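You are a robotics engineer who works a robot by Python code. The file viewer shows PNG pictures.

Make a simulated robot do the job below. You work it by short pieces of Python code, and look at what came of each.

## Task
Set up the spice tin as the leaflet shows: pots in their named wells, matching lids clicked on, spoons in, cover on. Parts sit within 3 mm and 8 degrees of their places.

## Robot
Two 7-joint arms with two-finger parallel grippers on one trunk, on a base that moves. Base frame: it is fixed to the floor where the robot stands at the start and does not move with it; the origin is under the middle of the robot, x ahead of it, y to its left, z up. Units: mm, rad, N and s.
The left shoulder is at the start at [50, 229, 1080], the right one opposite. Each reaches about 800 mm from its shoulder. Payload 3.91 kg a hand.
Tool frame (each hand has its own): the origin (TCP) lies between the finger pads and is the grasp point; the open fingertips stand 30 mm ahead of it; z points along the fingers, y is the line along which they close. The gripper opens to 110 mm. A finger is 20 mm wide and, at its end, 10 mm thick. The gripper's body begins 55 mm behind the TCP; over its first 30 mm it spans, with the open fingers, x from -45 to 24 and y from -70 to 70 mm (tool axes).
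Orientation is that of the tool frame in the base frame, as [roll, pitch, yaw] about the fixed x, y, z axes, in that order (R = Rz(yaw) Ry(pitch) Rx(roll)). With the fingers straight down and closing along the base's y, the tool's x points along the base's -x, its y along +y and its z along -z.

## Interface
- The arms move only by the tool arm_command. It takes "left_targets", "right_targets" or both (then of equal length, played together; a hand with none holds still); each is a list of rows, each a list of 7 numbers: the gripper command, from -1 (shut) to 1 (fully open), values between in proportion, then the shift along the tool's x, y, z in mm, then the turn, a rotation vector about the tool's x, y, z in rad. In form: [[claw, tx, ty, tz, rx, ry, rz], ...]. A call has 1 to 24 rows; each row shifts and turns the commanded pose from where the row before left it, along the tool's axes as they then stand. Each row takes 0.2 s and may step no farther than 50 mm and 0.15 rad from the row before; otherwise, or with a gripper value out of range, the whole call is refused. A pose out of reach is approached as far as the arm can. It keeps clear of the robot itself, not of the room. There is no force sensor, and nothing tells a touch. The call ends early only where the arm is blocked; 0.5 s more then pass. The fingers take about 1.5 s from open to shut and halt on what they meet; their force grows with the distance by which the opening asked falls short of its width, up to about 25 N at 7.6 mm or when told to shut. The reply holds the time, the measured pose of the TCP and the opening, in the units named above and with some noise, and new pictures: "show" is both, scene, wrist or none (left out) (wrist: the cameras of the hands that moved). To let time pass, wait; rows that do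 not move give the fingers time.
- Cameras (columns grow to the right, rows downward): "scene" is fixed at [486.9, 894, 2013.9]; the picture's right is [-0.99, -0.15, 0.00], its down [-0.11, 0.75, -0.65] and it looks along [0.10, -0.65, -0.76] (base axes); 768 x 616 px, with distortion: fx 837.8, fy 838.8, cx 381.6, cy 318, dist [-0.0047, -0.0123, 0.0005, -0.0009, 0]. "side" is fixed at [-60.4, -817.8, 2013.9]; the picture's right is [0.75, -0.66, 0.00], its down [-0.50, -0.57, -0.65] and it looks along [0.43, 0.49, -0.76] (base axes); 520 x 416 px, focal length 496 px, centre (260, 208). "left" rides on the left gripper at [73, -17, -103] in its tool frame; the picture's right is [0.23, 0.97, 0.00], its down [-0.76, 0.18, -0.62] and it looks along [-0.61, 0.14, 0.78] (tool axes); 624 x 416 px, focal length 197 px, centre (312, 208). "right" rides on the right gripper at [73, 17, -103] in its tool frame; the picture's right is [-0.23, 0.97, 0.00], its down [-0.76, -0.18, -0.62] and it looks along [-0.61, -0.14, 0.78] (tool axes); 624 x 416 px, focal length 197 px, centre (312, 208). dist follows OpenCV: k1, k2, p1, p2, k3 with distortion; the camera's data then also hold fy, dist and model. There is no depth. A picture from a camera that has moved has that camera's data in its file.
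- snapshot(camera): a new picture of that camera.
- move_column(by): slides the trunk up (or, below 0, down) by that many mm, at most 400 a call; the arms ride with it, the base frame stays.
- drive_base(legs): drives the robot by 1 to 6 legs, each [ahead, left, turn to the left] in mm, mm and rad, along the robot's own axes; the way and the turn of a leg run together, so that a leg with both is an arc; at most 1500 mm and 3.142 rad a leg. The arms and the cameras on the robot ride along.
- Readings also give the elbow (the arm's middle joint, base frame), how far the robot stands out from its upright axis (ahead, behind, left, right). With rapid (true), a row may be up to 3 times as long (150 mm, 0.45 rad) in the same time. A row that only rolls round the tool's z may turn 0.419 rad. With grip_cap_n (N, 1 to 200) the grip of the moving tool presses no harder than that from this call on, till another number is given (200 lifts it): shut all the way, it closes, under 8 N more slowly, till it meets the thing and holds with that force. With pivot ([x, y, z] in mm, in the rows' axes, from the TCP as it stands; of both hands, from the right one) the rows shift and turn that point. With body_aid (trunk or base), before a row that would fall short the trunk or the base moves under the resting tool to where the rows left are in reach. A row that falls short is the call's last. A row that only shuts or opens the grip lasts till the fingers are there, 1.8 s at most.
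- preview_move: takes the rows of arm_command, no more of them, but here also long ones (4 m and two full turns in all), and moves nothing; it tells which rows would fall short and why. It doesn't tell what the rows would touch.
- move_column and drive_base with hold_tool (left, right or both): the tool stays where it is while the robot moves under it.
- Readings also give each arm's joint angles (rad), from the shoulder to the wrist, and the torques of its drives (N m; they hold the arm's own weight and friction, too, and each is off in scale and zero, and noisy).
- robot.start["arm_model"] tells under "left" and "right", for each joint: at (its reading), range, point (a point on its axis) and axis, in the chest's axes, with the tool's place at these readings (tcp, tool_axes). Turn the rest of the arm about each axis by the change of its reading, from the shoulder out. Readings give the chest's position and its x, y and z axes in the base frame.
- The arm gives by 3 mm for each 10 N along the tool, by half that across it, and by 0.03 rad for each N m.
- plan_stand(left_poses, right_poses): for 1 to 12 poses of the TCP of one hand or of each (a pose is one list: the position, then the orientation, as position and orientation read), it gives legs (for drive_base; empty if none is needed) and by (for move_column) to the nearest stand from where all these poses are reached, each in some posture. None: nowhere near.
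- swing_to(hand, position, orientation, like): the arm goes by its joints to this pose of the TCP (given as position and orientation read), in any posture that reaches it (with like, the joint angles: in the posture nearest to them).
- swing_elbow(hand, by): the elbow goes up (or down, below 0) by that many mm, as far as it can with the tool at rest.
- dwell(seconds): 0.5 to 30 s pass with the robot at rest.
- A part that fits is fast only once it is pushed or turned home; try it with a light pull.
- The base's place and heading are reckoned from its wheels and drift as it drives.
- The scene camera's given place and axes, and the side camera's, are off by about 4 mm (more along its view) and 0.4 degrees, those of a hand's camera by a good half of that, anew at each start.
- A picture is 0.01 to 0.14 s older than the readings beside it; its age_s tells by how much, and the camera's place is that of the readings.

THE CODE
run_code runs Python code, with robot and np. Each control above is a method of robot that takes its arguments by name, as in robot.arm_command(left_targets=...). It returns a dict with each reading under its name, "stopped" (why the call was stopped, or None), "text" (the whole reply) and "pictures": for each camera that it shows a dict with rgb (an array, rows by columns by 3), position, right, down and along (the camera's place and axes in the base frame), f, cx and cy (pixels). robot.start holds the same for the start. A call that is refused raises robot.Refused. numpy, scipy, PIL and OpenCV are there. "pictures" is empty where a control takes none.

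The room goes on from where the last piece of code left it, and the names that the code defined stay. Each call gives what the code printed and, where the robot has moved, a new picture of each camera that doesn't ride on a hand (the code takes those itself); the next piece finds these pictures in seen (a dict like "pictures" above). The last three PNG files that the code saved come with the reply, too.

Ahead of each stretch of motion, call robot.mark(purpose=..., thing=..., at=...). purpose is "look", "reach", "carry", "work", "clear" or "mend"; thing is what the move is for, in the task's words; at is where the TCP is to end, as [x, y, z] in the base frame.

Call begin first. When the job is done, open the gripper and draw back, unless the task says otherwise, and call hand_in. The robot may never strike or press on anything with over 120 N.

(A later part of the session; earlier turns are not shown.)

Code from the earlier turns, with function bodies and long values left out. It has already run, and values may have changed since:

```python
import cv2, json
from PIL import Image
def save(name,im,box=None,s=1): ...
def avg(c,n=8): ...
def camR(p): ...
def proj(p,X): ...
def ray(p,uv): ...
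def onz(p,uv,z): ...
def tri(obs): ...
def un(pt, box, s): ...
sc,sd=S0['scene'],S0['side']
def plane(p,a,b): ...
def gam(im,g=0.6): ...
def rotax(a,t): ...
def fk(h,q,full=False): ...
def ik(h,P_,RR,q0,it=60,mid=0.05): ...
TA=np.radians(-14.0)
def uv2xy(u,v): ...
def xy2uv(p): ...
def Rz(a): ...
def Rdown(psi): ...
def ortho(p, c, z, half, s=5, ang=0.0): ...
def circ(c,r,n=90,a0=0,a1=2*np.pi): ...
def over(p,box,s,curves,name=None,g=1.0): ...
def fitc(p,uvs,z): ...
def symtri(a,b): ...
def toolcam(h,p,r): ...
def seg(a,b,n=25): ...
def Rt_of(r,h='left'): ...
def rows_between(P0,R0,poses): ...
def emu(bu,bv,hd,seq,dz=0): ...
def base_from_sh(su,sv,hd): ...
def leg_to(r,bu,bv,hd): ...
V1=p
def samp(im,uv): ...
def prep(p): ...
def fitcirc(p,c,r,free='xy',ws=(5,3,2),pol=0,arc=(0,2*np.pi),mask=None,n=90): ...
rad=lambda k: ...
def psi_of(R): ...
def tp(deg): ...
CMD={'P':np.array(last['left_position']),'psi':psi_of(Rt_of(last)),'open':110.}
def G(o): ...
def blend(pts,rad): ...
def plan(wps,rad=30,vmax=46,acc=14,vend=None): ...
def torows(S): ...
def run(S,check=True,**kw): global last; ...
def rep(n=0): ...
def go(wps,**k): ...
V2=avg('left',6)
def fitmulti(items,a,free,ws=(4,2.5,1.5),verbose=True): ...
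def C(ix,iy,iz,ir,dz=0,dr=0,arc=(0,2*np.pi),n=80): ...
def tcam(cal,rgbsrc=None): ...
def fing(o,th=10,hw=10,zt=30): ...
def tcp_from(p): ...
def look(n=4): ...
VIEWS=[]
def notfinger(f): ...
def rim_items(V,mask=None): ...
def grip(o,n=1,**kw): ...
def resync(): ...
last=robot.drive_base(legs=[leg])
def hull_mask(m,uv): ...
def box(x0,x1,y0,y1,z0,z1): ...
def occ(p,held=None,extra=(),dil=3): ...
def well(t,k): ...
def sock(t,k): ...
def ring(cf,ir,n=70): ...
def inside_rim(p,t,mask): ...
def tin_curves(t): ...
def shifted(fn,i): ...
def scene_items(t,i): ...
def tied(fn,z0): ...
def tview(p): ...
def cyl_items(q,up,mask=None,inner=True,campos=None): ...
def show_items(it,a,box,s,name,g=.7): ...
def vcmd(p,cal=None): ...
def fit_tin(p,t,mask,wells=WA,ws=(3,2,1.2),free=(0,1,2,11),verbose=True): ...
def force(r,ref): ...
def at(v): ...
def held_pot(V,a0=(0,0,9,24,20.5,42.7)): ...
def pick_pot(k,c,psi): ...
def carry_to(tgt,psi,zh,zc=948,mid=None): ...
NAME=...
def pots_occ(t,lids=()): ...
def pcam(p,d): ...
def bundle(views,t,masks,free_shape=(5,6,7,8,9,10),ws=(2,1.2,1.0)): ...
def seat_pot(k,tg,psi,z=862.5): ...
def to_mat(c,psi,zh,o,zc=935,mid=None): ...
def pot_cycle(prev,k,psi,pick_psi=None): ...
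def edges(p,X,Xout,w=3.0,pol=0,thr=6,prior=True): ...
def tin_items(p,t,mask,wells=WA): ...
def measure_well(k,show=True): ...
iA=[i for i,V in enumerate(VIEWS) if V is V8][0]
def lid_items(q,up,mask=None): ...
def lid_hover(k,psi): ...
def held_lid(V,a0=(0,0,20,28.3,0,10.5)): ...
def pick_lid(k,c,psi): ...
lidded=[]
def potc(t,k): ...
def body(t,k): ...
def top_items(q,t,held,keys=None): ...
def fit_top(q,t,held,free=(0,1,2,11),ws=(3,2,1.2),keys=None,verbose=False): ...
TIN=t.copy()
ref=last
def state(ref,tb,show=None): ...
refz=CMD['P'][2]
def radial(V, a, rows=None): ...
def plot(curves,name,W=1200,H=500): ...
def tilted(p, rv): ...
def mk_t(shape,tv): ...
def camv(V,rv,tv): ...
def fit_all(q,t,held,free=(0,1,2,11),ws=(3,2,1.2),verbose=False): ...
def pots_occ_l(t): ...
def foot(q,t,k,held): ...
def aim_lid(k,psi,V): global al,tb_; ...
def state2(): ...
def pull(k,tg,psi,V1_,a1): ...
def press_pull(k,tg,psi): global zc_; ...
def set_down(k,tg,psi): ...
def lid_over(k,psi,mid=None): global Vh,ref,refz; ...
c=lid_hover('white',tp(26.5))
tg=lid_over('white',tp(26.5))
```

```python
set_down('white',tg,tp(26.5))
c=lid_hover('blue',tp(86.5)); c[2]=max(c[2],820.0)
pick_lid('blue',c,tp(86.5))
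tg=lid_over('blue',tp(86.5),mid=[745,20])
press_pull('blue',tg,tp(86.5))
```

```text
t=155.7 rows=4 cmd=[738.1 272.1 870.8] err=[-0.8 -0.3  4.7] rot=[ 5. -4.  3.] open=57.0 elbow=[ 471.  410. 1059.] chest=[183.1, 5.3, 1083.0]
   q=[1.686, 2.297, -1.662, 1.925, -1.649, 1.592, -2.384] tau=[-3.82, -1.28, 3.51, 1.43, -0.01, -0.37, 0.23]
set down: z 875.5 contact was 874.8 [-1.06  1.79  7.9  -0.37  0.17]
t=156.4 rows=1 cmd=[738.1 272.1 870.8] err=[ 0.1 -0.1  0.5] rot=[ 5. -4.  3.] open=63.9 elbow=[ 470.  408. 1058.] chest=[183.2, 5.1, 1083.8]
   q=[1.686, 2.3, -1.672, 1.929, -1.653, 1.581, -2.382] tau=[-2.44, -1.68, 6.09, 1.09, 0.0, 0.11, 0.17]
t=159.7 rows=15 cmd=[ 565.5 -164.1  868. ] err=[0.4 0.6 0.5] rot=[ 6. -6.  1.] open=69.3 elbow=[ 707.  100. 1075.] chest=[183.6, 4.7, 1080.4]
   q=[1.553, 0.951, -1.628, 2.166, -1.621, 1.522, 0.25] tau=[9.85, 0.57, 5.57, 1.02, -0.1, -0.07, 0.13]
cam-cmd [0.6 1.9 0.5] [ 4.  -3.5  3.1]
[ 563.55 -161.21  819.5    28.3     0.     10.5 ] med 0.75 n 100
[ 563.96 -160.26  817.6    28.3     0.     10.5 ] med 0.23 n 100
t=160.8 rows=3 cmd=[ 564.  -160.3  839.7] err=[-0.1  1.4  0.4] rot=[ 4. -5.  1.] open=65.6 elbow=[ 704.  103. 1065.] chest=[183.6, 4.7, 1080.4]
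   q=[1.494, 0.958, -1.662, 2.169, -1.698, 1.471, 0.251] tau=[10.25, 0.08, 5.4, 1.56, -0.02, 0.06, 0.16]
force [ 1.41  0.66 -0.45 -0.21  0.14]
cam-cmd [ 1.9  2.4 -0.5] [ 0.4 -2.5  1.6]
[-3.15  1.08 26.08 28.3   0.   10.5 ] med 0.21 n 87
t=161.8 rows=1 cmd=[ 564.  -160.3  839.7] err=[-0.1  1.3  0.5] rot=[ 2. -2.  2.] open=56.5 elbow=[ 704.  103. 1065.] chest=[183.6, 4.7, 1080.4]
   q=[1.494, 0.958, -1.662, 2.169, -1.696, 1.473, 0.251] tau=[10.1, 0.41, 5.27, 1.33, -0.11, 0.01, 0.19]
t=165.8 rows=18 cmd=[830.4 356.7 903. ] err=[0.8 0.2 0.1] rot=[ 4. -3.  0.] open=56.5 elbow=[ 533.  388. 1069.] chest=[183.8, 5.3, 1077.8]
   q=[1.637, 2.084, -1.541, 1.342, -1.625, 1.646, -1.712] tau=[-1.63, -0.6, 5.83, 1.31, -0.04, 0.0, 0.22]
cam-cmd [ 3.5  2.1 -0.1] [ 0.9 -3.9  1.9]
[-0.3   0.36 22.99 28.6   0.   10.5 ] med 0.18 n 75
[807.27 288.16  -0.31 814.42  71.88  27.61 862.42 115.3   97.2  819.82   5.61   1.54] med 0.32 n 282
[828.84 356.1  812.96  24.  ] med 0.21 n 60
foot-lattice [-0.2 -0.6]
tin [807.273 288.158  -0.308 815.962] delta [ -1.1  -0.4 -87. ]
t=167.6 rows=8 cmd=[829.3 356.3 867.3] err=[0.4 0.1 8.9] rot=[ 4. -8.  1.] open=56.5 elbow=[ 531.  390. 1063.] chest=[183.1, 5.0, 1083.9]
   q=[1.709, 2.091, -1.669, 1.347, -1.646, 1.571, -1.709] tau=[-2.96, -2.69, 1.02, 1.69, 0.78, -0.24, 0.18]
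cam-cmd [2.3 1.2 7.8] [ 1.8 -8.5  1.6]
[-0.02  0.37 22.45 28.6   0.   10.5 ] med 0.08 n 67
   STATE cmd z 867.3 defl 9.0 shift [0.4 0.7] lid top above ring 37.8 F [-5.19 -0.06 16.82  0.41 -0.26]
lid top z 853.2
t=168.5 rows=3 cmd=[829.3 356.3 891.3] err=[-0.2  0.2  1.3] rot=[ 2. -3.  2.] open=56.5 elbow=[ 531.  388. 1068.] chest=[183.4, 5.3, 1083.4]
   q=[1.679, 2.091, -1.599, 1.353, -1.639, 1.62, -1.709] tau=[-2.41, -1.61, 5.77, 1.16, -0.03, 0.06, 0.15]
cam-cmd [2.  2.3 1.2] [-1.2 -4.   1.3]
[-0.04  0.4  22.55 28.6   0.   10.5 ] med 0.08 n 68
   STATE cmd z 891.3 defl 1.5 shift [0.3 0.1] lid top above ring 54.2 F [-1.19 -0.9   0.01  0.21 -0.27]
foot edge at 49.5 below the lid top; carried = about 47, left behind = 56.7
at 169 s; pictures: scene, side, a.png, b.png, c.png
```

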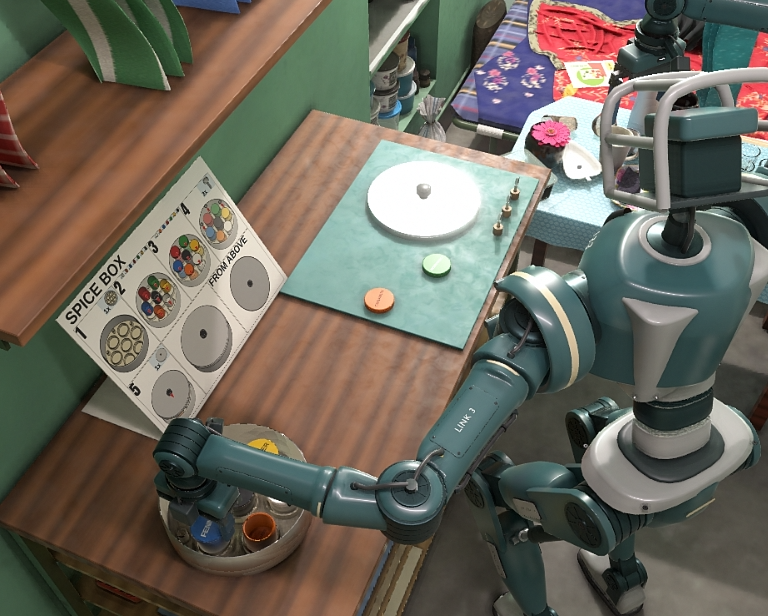

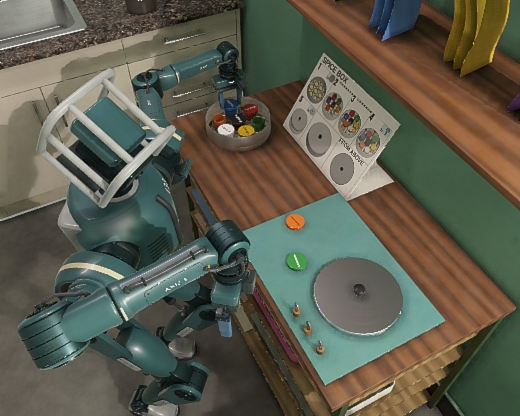

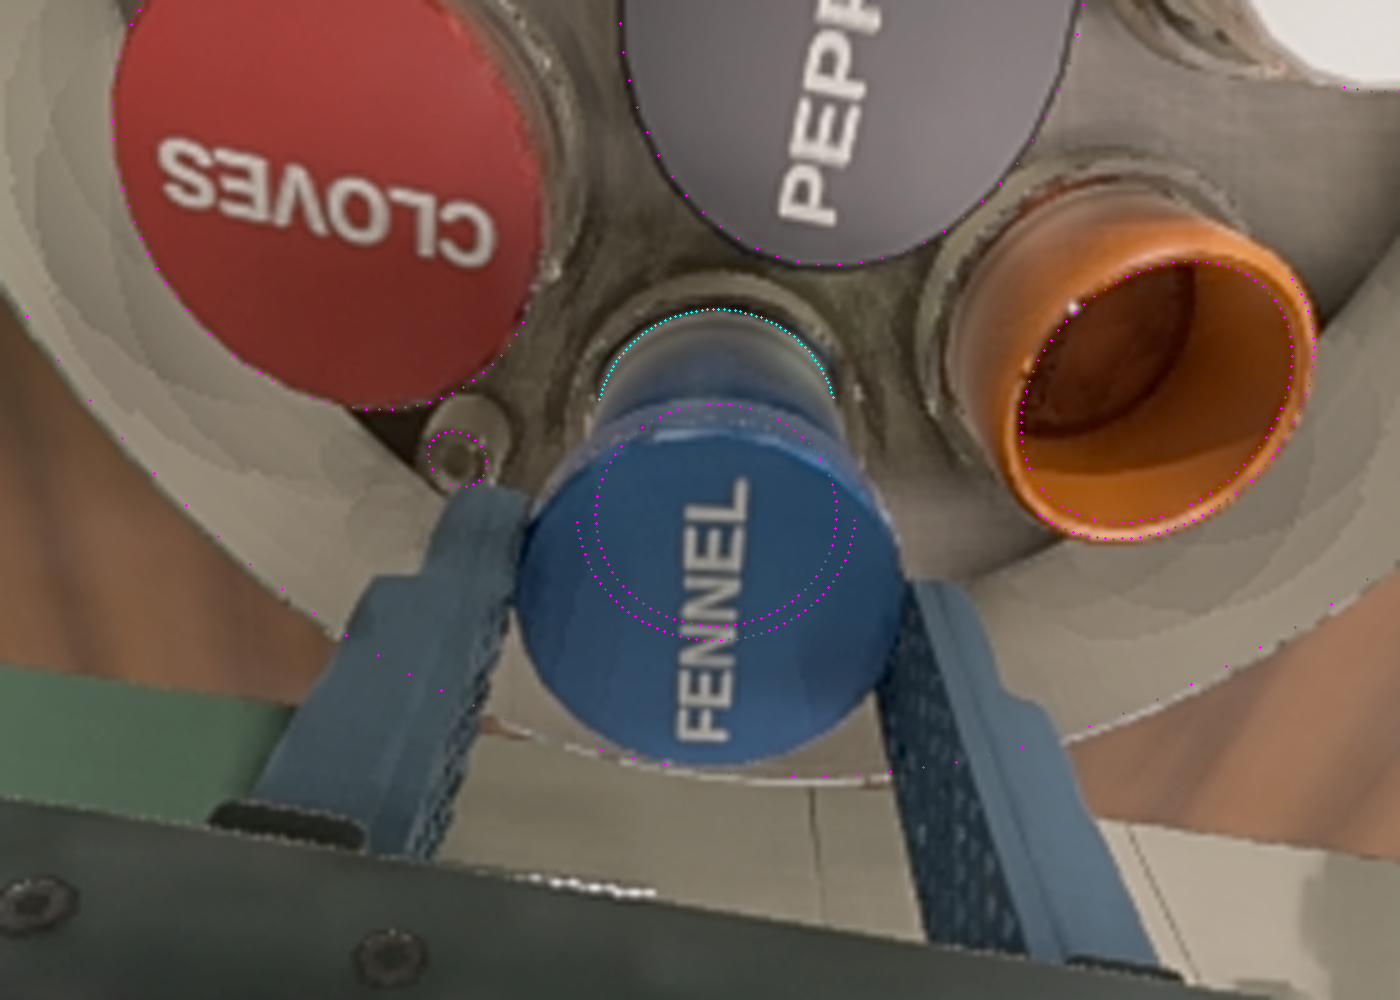

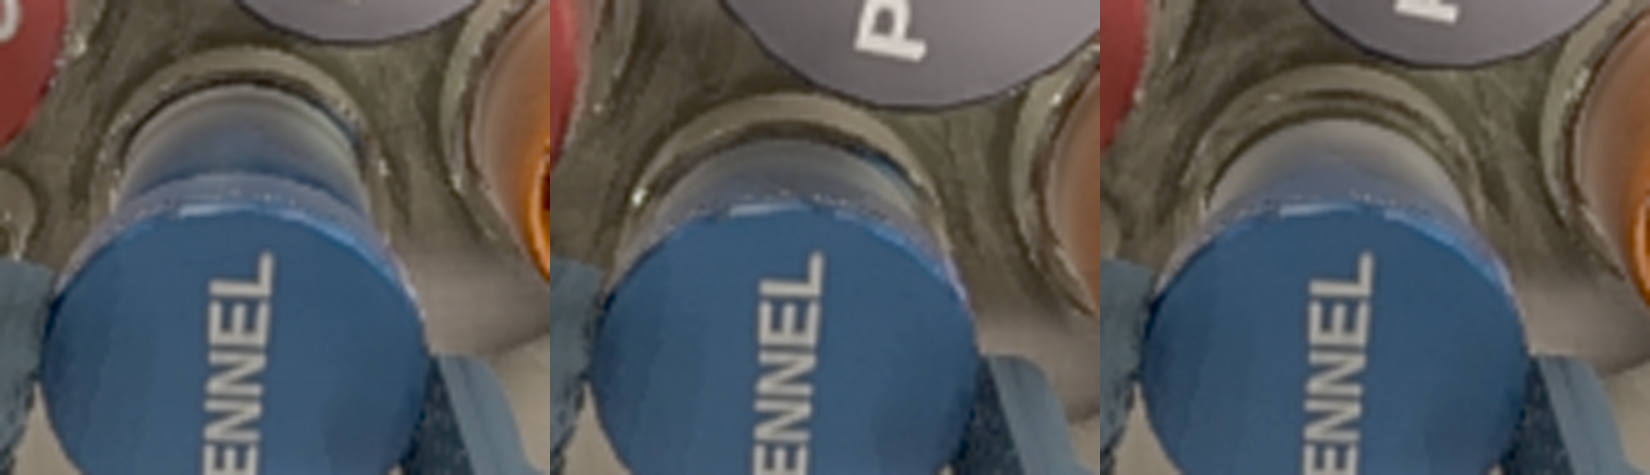

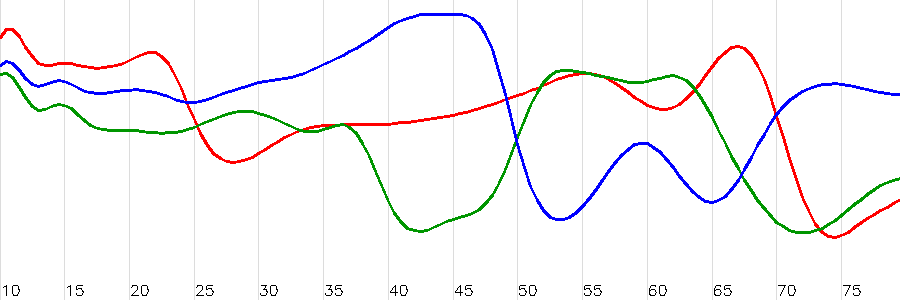

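```python
set_down('blue',tg,tp(86.5))
c=lid_hover('orange',tp(146.5)); c[2]=max(c[2],820.0)
pick_lid('orange',c,tp(146.5))
tg=lid_over('orange',tp(146.5),mid=[745,60])
press_pull('orange',tg,tp(146.5))
```

```text
t=169.5 rows=4 cmd=[829.3 356.3 872.8] err=[1.3 1.1 2. ] rot=[ 4. -4.  2.] open=56.5 elbow=[ 530.  386. 1067.] chest=[183.2, 5.3, 1083.5]
   q=[1.682, 2.089, -1.656, 1.346, -1.628, 1.566, -1.709] tau=[-1.78, -1.11, 4.55, 1.34, 0.07, 0.1, 0.13]
set down: z 874.8 contact was 876.8 [-0.92  0.13  3.9   0.11 -0.16]
t=170.1 rows=1 cmd=[829.3 356.3 872.8] err=[ 2.1 -0.2  0.8] rot=[ 1. -1.  2.] open=63.9 elbow=[ 530.  386. 1067.] chest=[183.2, 5.3, 1083.4]
   q=[1.682, 2.089, -1.662, 1.344, -1.625, 1.564, -1.71] tau=[-2.31, -1.98, 5.7, 0.76, -0.03, 0.09, 0.15]
t=173.9 rows=17 cmd=[ 652.6 -170.7  868. ] err=[ 0.4 -1.3  1. ] rot=[-2.  0.  2.] open=69.7 elbow=[ 706.  123. 1079.] chest=[183.3, 5.3, 1083.3]
   q=[1.552, 1.023, -1.63, 1.927, -1.606, 1.503, 0.984] tau=[10.64, 0.48, 5.8, 1.24, -0.17, -0.04, 0.11]
cam-cmd [-1.4  0.9 -0.2] [-1.9 -1.7  0.5]
[ 651.92 -170.    819.5    28.3     0.     10.5 ] med 0.25 n 100
[ 651.65 -169.84  818.73   28.3     0.     10.5 ] med 0.13 n 99
t=174.8 rows=3 cmd=[ 651.6 -169.8  839.7] err=[ 2.2 -1.  -0.8] rot=[-2.  0.  0.] open=66.7 elbow=[ 706.  123. 1068.] chest=[183.3, 5.4, 1083.3]
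   q=[1.496, 1.021, -1.653, 1.916, -1.658, 1.447, 0.981] tau=[10.4, -0.05, 5.8, 0.9, -0.21, -0.07, 0.16]
force [-1.39  0.52  0.54 -0.09 -0.2 ]
cam-cmd [ 1.8  1.8 -0.9] [-0.5 -1.3  1.7]
[-0.7   1.48 21.26 28.3   0.   10.5 ] med 0.19 n 86
t=175.9 rows=1 cmd=[ 651.6 -169.8  839.7] err=[ 2.2 -1.1 -0.8] rot=[-2.  0.  0.] open=56.8 elbow=[ 706.  123. 1068.] chest=[183.3, 5.3, 1083.3]
   q=[1.496, 1.021, -1.653, 1.916, -1.658, 1.447, 0.981] tau=[10.76, 0.29, 5.67, 1.19, -0.11, 0.03, 0.19]
t=179.6 rows=17 cmd=[761.1 341.8 903. ] err=[ 1.2 -0.5  1.6] rot=[-2.  0.  0.] open=56.8 elbow=[ 471.  410. 1069.] chest=[182.3, 5.6, 1079.6]
   q=[1.63, 2.295, -1.534, 1.682, -1.6, 1.656, -0.538] tau=[-3.4, -0.28, 6.41, 1.18, -0.17, -0.03, 0.23]
cam-cmd [1.  1.8 0.7] [-2.3 -1.   0.5]
[-1.53  0.38 22.41 28.6   0.   10.5 ] med 0.25 n 75
[806.52 288.07  -0.31 814.42  71.88  27.61 862.42 115.3   97.2  819.82   5.61  -0.23] med 0.35 n 258
[759.3  341.88 811.19  24.  ] med 0.21 n 60
foot-lattice [1.2 0.7]
tin [806.525 288.074  -0.308 814.194] delta [ -1.3  -0.9 -88.8]
t=181.6 rows=8 cmd=[759.8 340.9 864.9] err=[-0.  -0.3 10.6] rot=[ 1. -7.  2.] open=56.8 elbow=[ 469.  409. 1060.] chest=[182.0, 3.1, 1082.6]
   q=[1.67, 2.307, -1.639, 1.693, -1.639, 1.58, -0.534] tau=[-4.57, -1.8, 0.87, 1.06, 0.28, -0.21, 0.25]
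cam-cmd [0.4 1.2 9.7] [ 1.3 -8.5  0.5]
[-1.17  0.2  21.79 28.6   0.   10.5 ] med 0.18 n 72
   STATE cmd z 864.9 defl 9.1 shift [ 0.8 -0. ] lid top above ring 38.0 F [-3.76 -0.83 17.66  0.38 -0.31]
lid top z 853.3
t=182.7 rows=3 cmd=[759.8 340.9 888.9] err=[-1.   1.2 -0.6] rot=[-2.  0.  1.] open=56.8 elbow=[ 466.  410. 1069.] chest=[184.1, 5.1, 1081.3]
   q=[1.644, 2.306, -1.585, 1.695, -1.614, 1.616, -0.536] tau=[-4.21, -0.59, 6.35, 1.21, -0.1, 0.08, 0.22]
cam-cmd [0.7 3.4 0.3] [-1.1 -1.6  1.3]
[-1.34  0.26 22.09 28.6   0.   10.5 ] med 0.2 n 68
   STATE cmd z 888.9 defl -0.8 shift [ 0.9 -0.7] lid top above ring 51.8 F [-0.26  0.2  -0.17  0.08 -0.11]
foot edge at 48.5 below the lid top; carried = about 47, left behind = 54.3
at 183 s; pictures: scene, side, a.png, b.png, c.png
```

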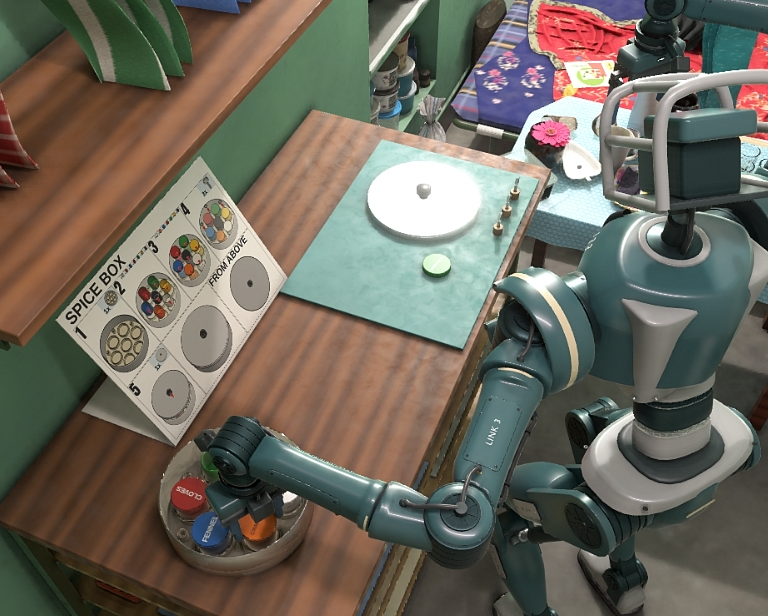

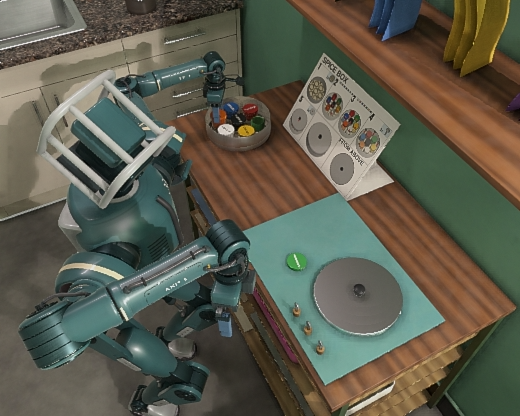

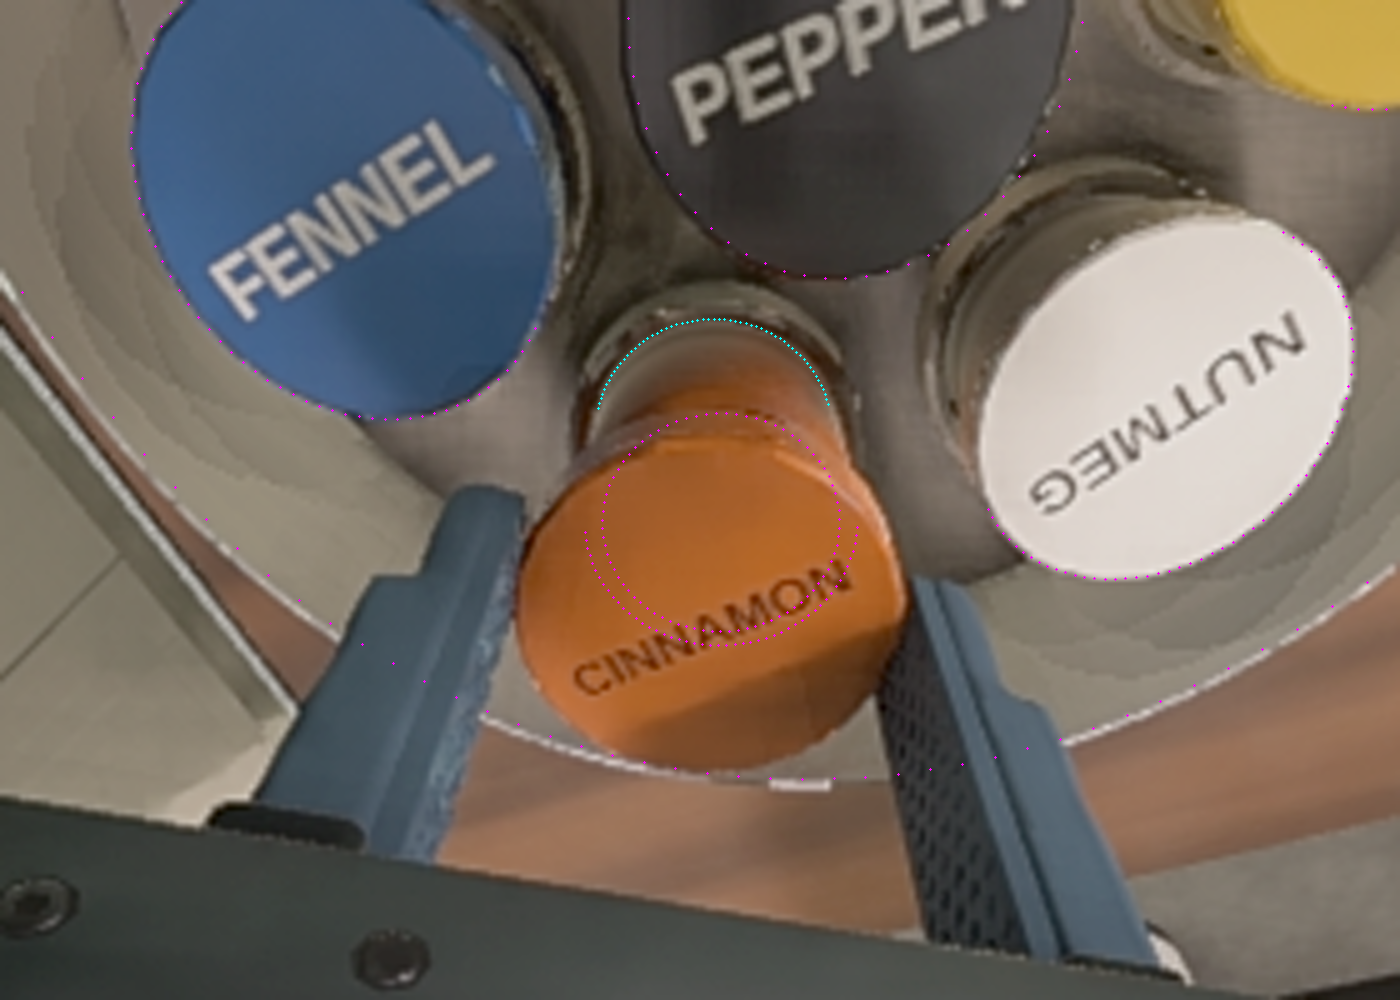

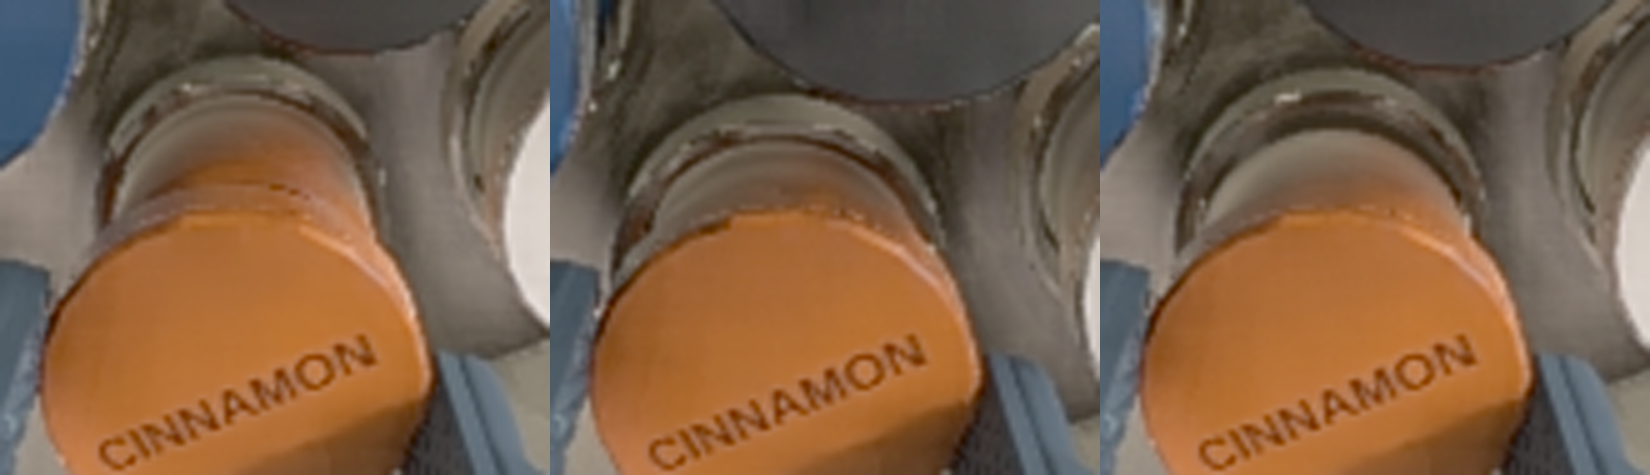

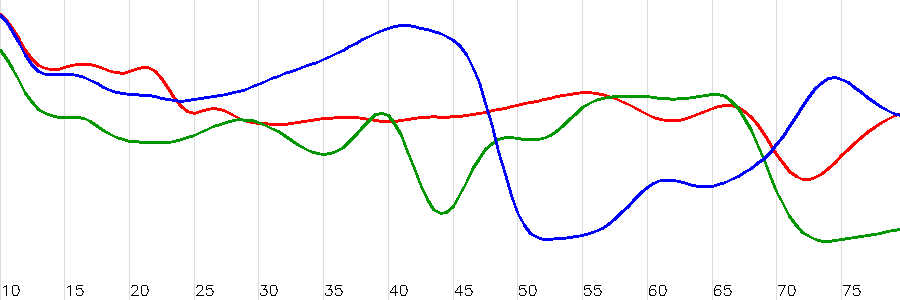

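```python
set_down('orange',tg,tp(146.5)); TIN[:2]=[807.8,288.3]
c=lid_hover('green',tp(146.5)); c[2]=max(c[2],820.0)
pick_lid('green',c,tp(146.5))
tg=lid_over('green',tp(146.5),mid=[740,-30])
press_pull('green',tg,tp(146.5))
```

```text
t=183.8 rows=4 cmd=[759.8 340.9 870.4] err=[-0.4  0.2  4.3] rot=[-1. -2.  1.] open=56.8 elbow=[ 465.  411. 1063.] chest=[183.6, 5.8, 1082.5]
   q=[1.676, 2.307, -1.641, 1.691, -1.639, 1.585, -0.538] tau=[-4.47, -1.83, 4.09, 1.15, 0.09, -0.02, 0.2]
set down: z 874.7 contact was 874.4 [-2.75 -0.62  7.09  0.31 -0.38]
t=184.4 rows=1 cmd=[759.8 340.9 870.4] err=[-1.3 -0.3  1.6] rot=[-1. -2.  1.] open=63.8 elbow=[ 465.  408. 1059.] chest=[182.9, 6.6, 1082.2]
   q=[1.676, 2.309, -1.649, 1.695, -1.642, 1.578, -0.536] tau=[-3.5, -0.81, 6.15, 1.11, -0.09, 0.03, 0.21]
t=188.4 rows=19 cmd=[ 553.5 -279.6  868. ] err=[ 0.7 -1.6  0.7] rot=[0. 3. 3.] open=70.1 elbow=[ 683.   -7. 1071.] chest=[183.1, 4.8, 1081.9]
   q=[1.532, 0.585, -1.6, 1.754, -1.609, 1.527, 1.251] tau=[13.03, 0.31, 5.98, 1.26, -0.2, -0.04, 0.21]
cam-cmd [ 0.5  2.  -0.5] [ 0.3 -0.3  1.3]
[ 551.77 -278.75  819.5    28.3     0.     10.5 ] med 0.32 n 100
[ 551.37 -278.41  818.4    28.3     0.     10.5 ] med 0.13 n 98
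t=189.3 rows=3 cmd=[ 551.4 -278.4  839.7] err=[ 1.7  0.2 -0.2] rot=[-1.  1.  3.] open=66.7 elbow=[ 683.   -5. 1057.] chest=[183.0, 4.7, 1081.9]
   q=[1.484, 0.585, -1.628, 1.758, -1.662, 1.48, 1.258] tau=[13.47, 0.64, 6.1, 1.25, -0.18, -0.02, 0.19]
force [ 0.14 -0.6  -0.66  0.09  0.  ]
cam-cmd [ 0.2  1.1 -1.8] [-1.  -0.4  3.9]
[ 0.54  0.63 20.82 28.3   0.   10.5 ] med 0.28 n 91
t=190.4 rows=1 cmd=[ 551.4 -278.4  839.7] err=[1.8 0.2 0. ] rot=[-1.  1.  3.] open=56.8 elbow=[ 683.   -5. 1057.] chest=[183.0, 4.7, 1081.9]
   q=[1.484, 0.586, -1.628, 1.758, -1.663, 1.48, 1.258] tau=[13.18, 0.06, 5.98, 1.17, -0.12, 0.03, 0.17]
t=194.4 rows=18 cmd=[857.1 234.6 903. ] err=[0.6 1.8 0.9] rot=[-1.  1.  3.] open=56.8 elbow=[ 586.  356. 1078.] chest=[183.8, 4.5, 1082.7]
   q=[1.604, 1.894, -1.552, 1.461, -1.587, 1.62, -0.354] tau=[1.48, -0.07, 5.98, 1.27, -0.05, -0.04, 0.21]
cam-cmd [1.2 3.5 0.7] [-0.8 -0.4  0.2]
[ 0.31  0.35 20.93 28.6   0.   10.5 ] med 0.2 n 72
[807.89 287.01  -0.31 814.42  71.88  27.61 862.42 115.3   97.2  819.82   5.61   0.32] med 0.38 n 144
[856.81 233.12 811.74  24.  ] med 0.31 n 60
foot-lattice [ 0.5 -0.8]
tin [807.894 287.012  -0.308 814.744] delta [ -0.7  -0.4 -88.3]
t=196.2 rows=8 cmd=[856.4 234.2 864. ] err=[-0.1 -0.3 11. ] rot=[-3. -6.  3.] open=56.6 elbow=[ 580.  356. 1074.] chest=[181.9, 4.9, 1080.9]
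   q=[1.611, 1.894, -1.655, 1.464, -1.58, 1.52, -0.347] tau=[-2.26, -1.35, 0.27, 1.36, 0.49, -0.38, 0.18]
cam-cmd [0.9 1.8 9.5] [-1.  -8.9  3.4]
[ 0.34  0.16 20.67 28.6   0.   10.5 ] med 0.22 n 73
   STATE cmd z 864.0 defl 8.3 shift [-0.2  1.4] lid top above ring 36.9 F [-3.07 -0.24 19.67  0.36 -0.05]
lid top z 853.6
t=197.1 rows=3 cmd=[856.4 234.2 888. ] err=[ 0.8 -1.  -0.9] rot=[ 0. -2.  3.] open=57.0 elbow=[ 581.  356. 1078.] chest=[184.3, 5.9, 1080.6]
   q=[1.606, 1.895, -1.6, 1.468, -1.581, 1.573, -0.347] tau=[1.04, 0.05, 6.25, 1.14, -0.14, 0.09, 0.24]
cam-cmd [ 0.1  3.1 -0.2] [-0.7 -2.   3.9]
[ 0.38  0.14 20.53 28.6   0.   10.5 ] med 0.24 n 71
   STATE cmd z 888.0 defl -0.7 shift [-0.5  1.3] lid top above ring 52.0 F [ 0.45 -0.17 -1.14  0.   -0.07]
foot edge at 48.0 below the lid top; carried = about 47, left behind = 54.5
at 197 s; pictures: scene, side, a.png, b.png, c.png
```

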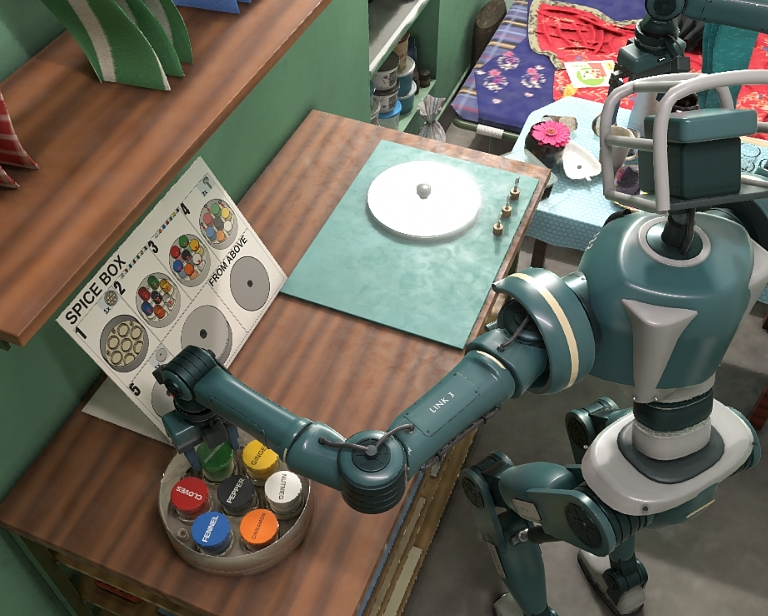

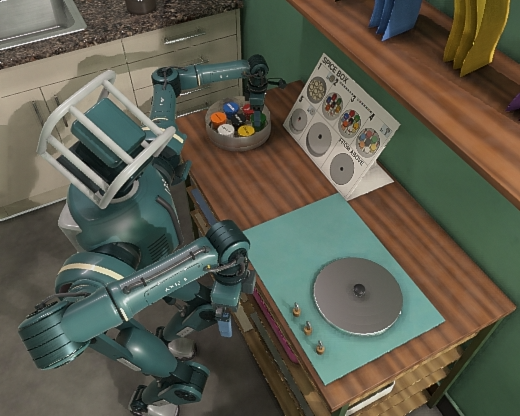

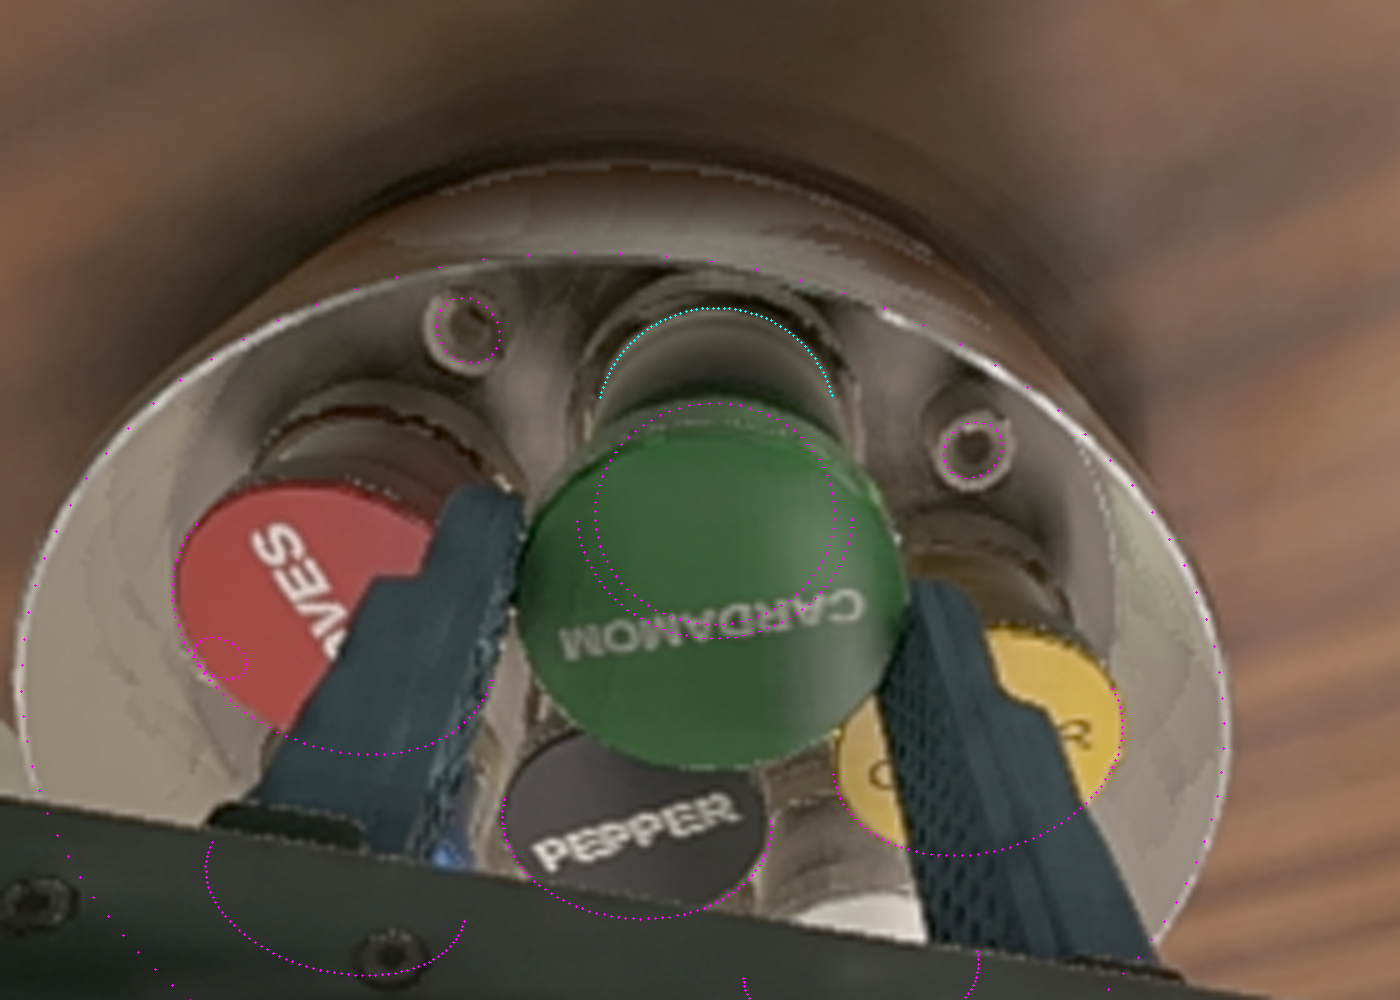

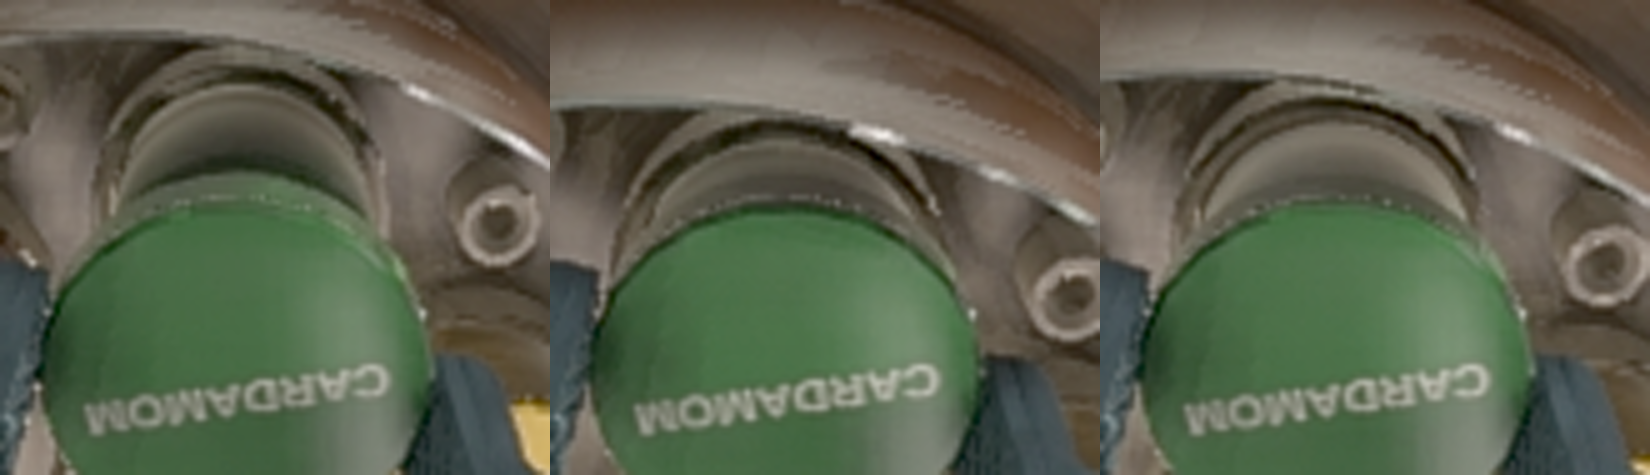

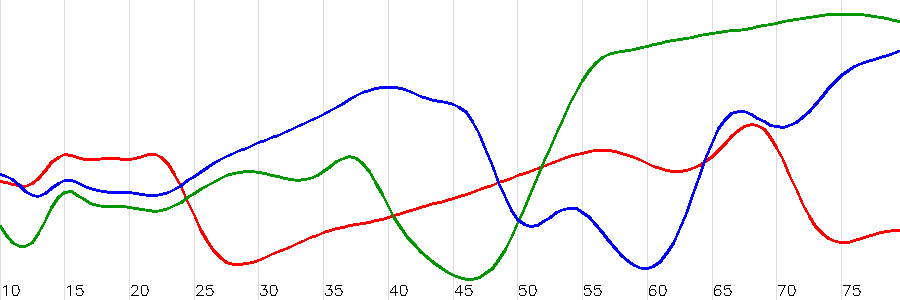

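```python
set_down('green',tg,tp(146.5))
# leaflet plane
TL,TR,BL,BR=[np.array(x) for x in ([1086.7,159.9,1071.],[986.5,-246.9,1069.7],[942.4,196.6,812.2],[843.2,-212.5,809.8])]
def leaf(p,u0,u1,v0,v1,n=700,dz=0):
    U,Vv=np.meshgrid(np.linspace(u0,u1,n),np.linspace(v0,v1,int(n*(v1-v0)*297/((u1-u0)*420))))
    X=(TL*((1-U)*(1-Vv))[...,None]+TR*(U*(1-Vv))[...,None]+BL*((1-U)*Vv)[...,None]+BR*(U*Vv)[...,None])+[0,0,dz]
    uv=proj(p,X.reshape(-1,3)).reshape(U.shape+(2,)).astype(np.float32)
    return cv2.remap(p['rgb'],uv[...,0],uv[...,1],cv2.INTER_LANCZOS4)
scs=avg('scene',24)
Image.fromarray(np.hstack([leaf(sc,.73,1,.08,.56),leaf(V1,.73,1,.08,.56,dz=-7)])).save('a.png')
best=[]
for i,V in enumerate(VIEWS):
    X=TL*.14*.7+TR*.86*.7+BL*.14*.3+BR*.86*.3; q=vcmd(V); uv=proj(q,X)[0]; d=(X-q['position'])@q['along']
    if d>0 and 0<uv[0]<624 and 0<uv[1]<416 and occ(V)(uv[None])[0]: best.append((round(d),i,uv.round()))
print(sorted(best,key=lambda x:x[0])[:10])
```

```text
t=198.2 rows=4 cmd=[856.4 234.2 869.5] err=[1.6 1.7 5.9] rot=[ 0. -5.  5.] open=57.0 elbow=[ 581.  356. 1078.] chest=[181.7, 6.0, 1081.2]
   q=[1.59, 1.895, -1.637, 1.468, -1.573, 1.518, -0.347] tau=[-0.08, -0.33, 4.32, 1.12, -0.04, -0.1, 0.22]
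set down: z 875.4 contact was 873.5 [-0.62 -0.6   5.65  0.09 -0.06]
t=198.7 rows=1 cmd=[856.4 234.2 869.5] err=[0.5 0.4 0.7] rot=[ 0. -5.  5.] open=63.8 elbow=[ 581.  354. 1077.] chest=[183.1, 5.5, 1081.1]
   q=[1.588, 1.897, -1.646, 1.471, -1.571, 1.51, -0.346] tau=[1.11, -0.71, 5.97, 0.7, -0.05, 0.01, 0.16]
[]
at 199 s; pictures: scene, side, a.png
```

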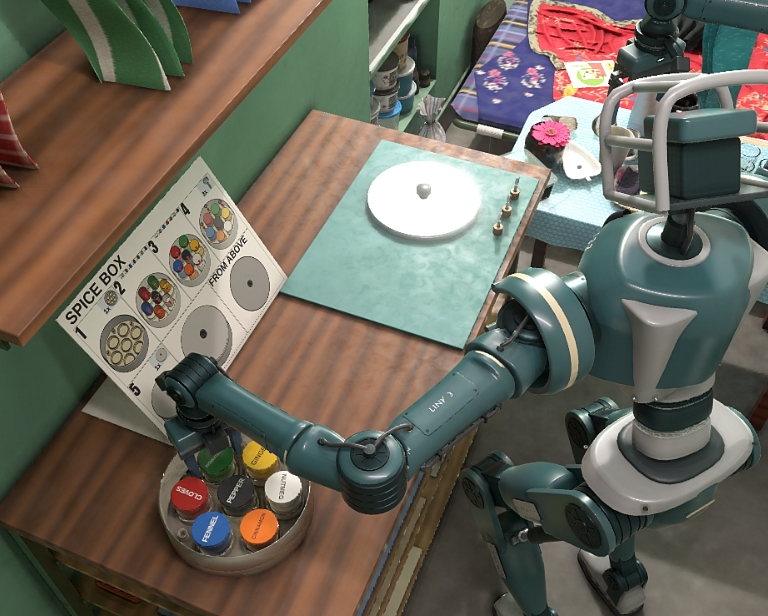

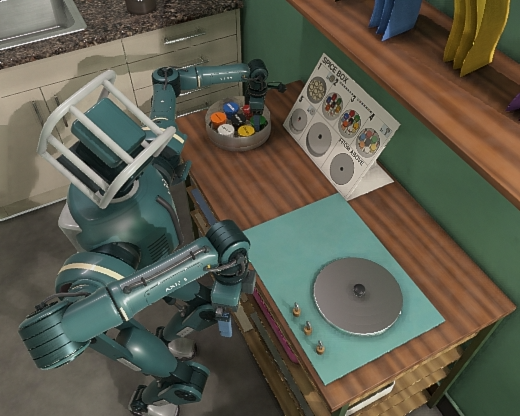

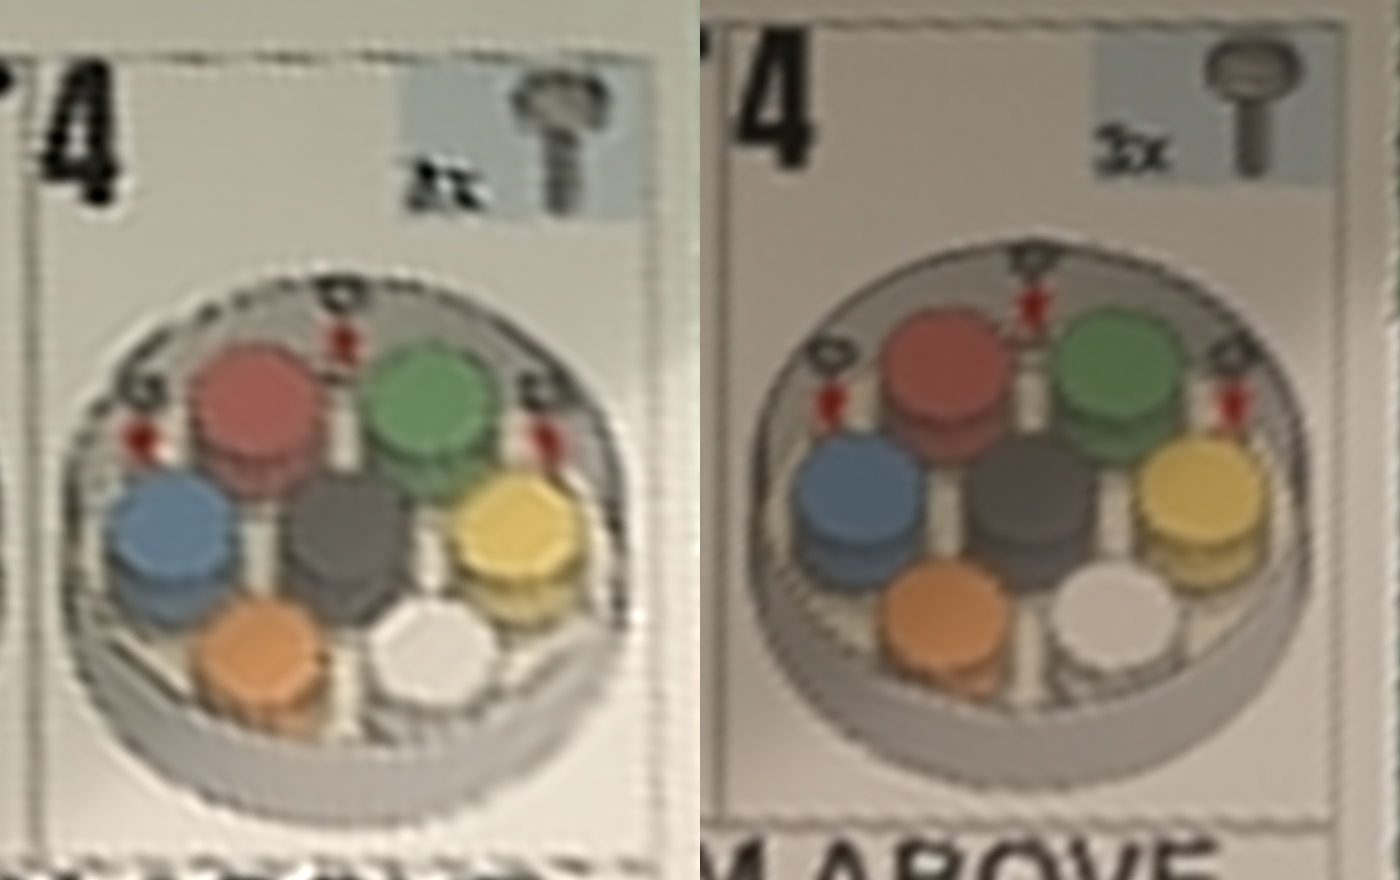

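```python
def crop_at(q,X,half,s):
    uv=proj(q,X)[0]; M=np.float32([[1/s,0,uv[0]-half],[0,1/s,uv[1]-half]])
    return cv2.warpAffine(gam(q['rgb'],.75),M,(int(2*half*s),int(2*half*s)),flags=cv2.INTER_CUBIC|cv2.WARP_INVERSE_MAP),uv-half
SP=[np.array([436.0,-397.5,845]),np.array([421.3,-454.8,845]),np.array([406.8,-512.3,845])]
cand=[]
for i,V in [(-2,V2)]+list(enumerate(VIEWS)):
    q=V if i<0 or i<iA else vcmd(V)
    if 'open' not in V: V['open']=76
    for j,X in enumerate(SP):
        uv=proj(q,X)[0]; d=(X-q['position'])@q['along']
        if 0<d<330 and 15<uv[0]<610 and 12<uv[1]<400 and occ(V,dil=8)(uv[None])[0]:
            v=X-q['position']; cand.append((i,j,round(d),round(np.degrees(np.arctan2(np.hypot(*v[:2]),-v[2]))),round(np.degrees(np.arctan2(v[1],v[0])-TA)),q))
for c_ in cand: print(c_[:5])
ims=[]
for i,j,d,el,az,q in cand[:24]:
    im,_=crop_at(q,SP[j],d and 30*197/d,260/(2*30*197/d)); im=cv2.resize(im,(260,260)); ims.append(cv2.putText(im,f'{i},{j} el{el} az{az}',(3,14),0,.5,(255,255,255),1))
while len(ims)%6: ims.append(ims[0]*0)
Image.fromarray(np.vstack([np.hstack(ims[k:k+6]) for k in range(0,len(ims),6)])).save('a.png')
```

```text
(-2, 1, 137, 23, 50)
(-2, 2, 162, 15, -2)
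(0, 1, 108, 30, 50)
(0, 2, 132, 20, 1)
(1, 2, 141, 9, -102)
(2, 2, 104, 12, -100)
(3, 2, 104, 12, -100)
(4, 1, 162, 11, -123)
(4, 2, 181, 25, -103)
(5, 0, 184, 29, -103)
(5, 1, 203, 40, -99)
(5, 2, 222, 48, -97)
(22, 0, 235, 58, -157)
(22, 1, 222, 60, -146)
(22, 2, 210, 63, -137)
(23, 1, 195, 67, -146)
(26, 0, 290, 71, -147)
(27, 0, 263, 75, -147)
(45, 0, 116, 15, 131)
(46, 0, 95, 19, 129)
(70, 0, 164, 57, -144)
(70, 1, 152, 62, -132)
(71, 0, 141, 63, -143)
at 199 s; pictures: a.png
```

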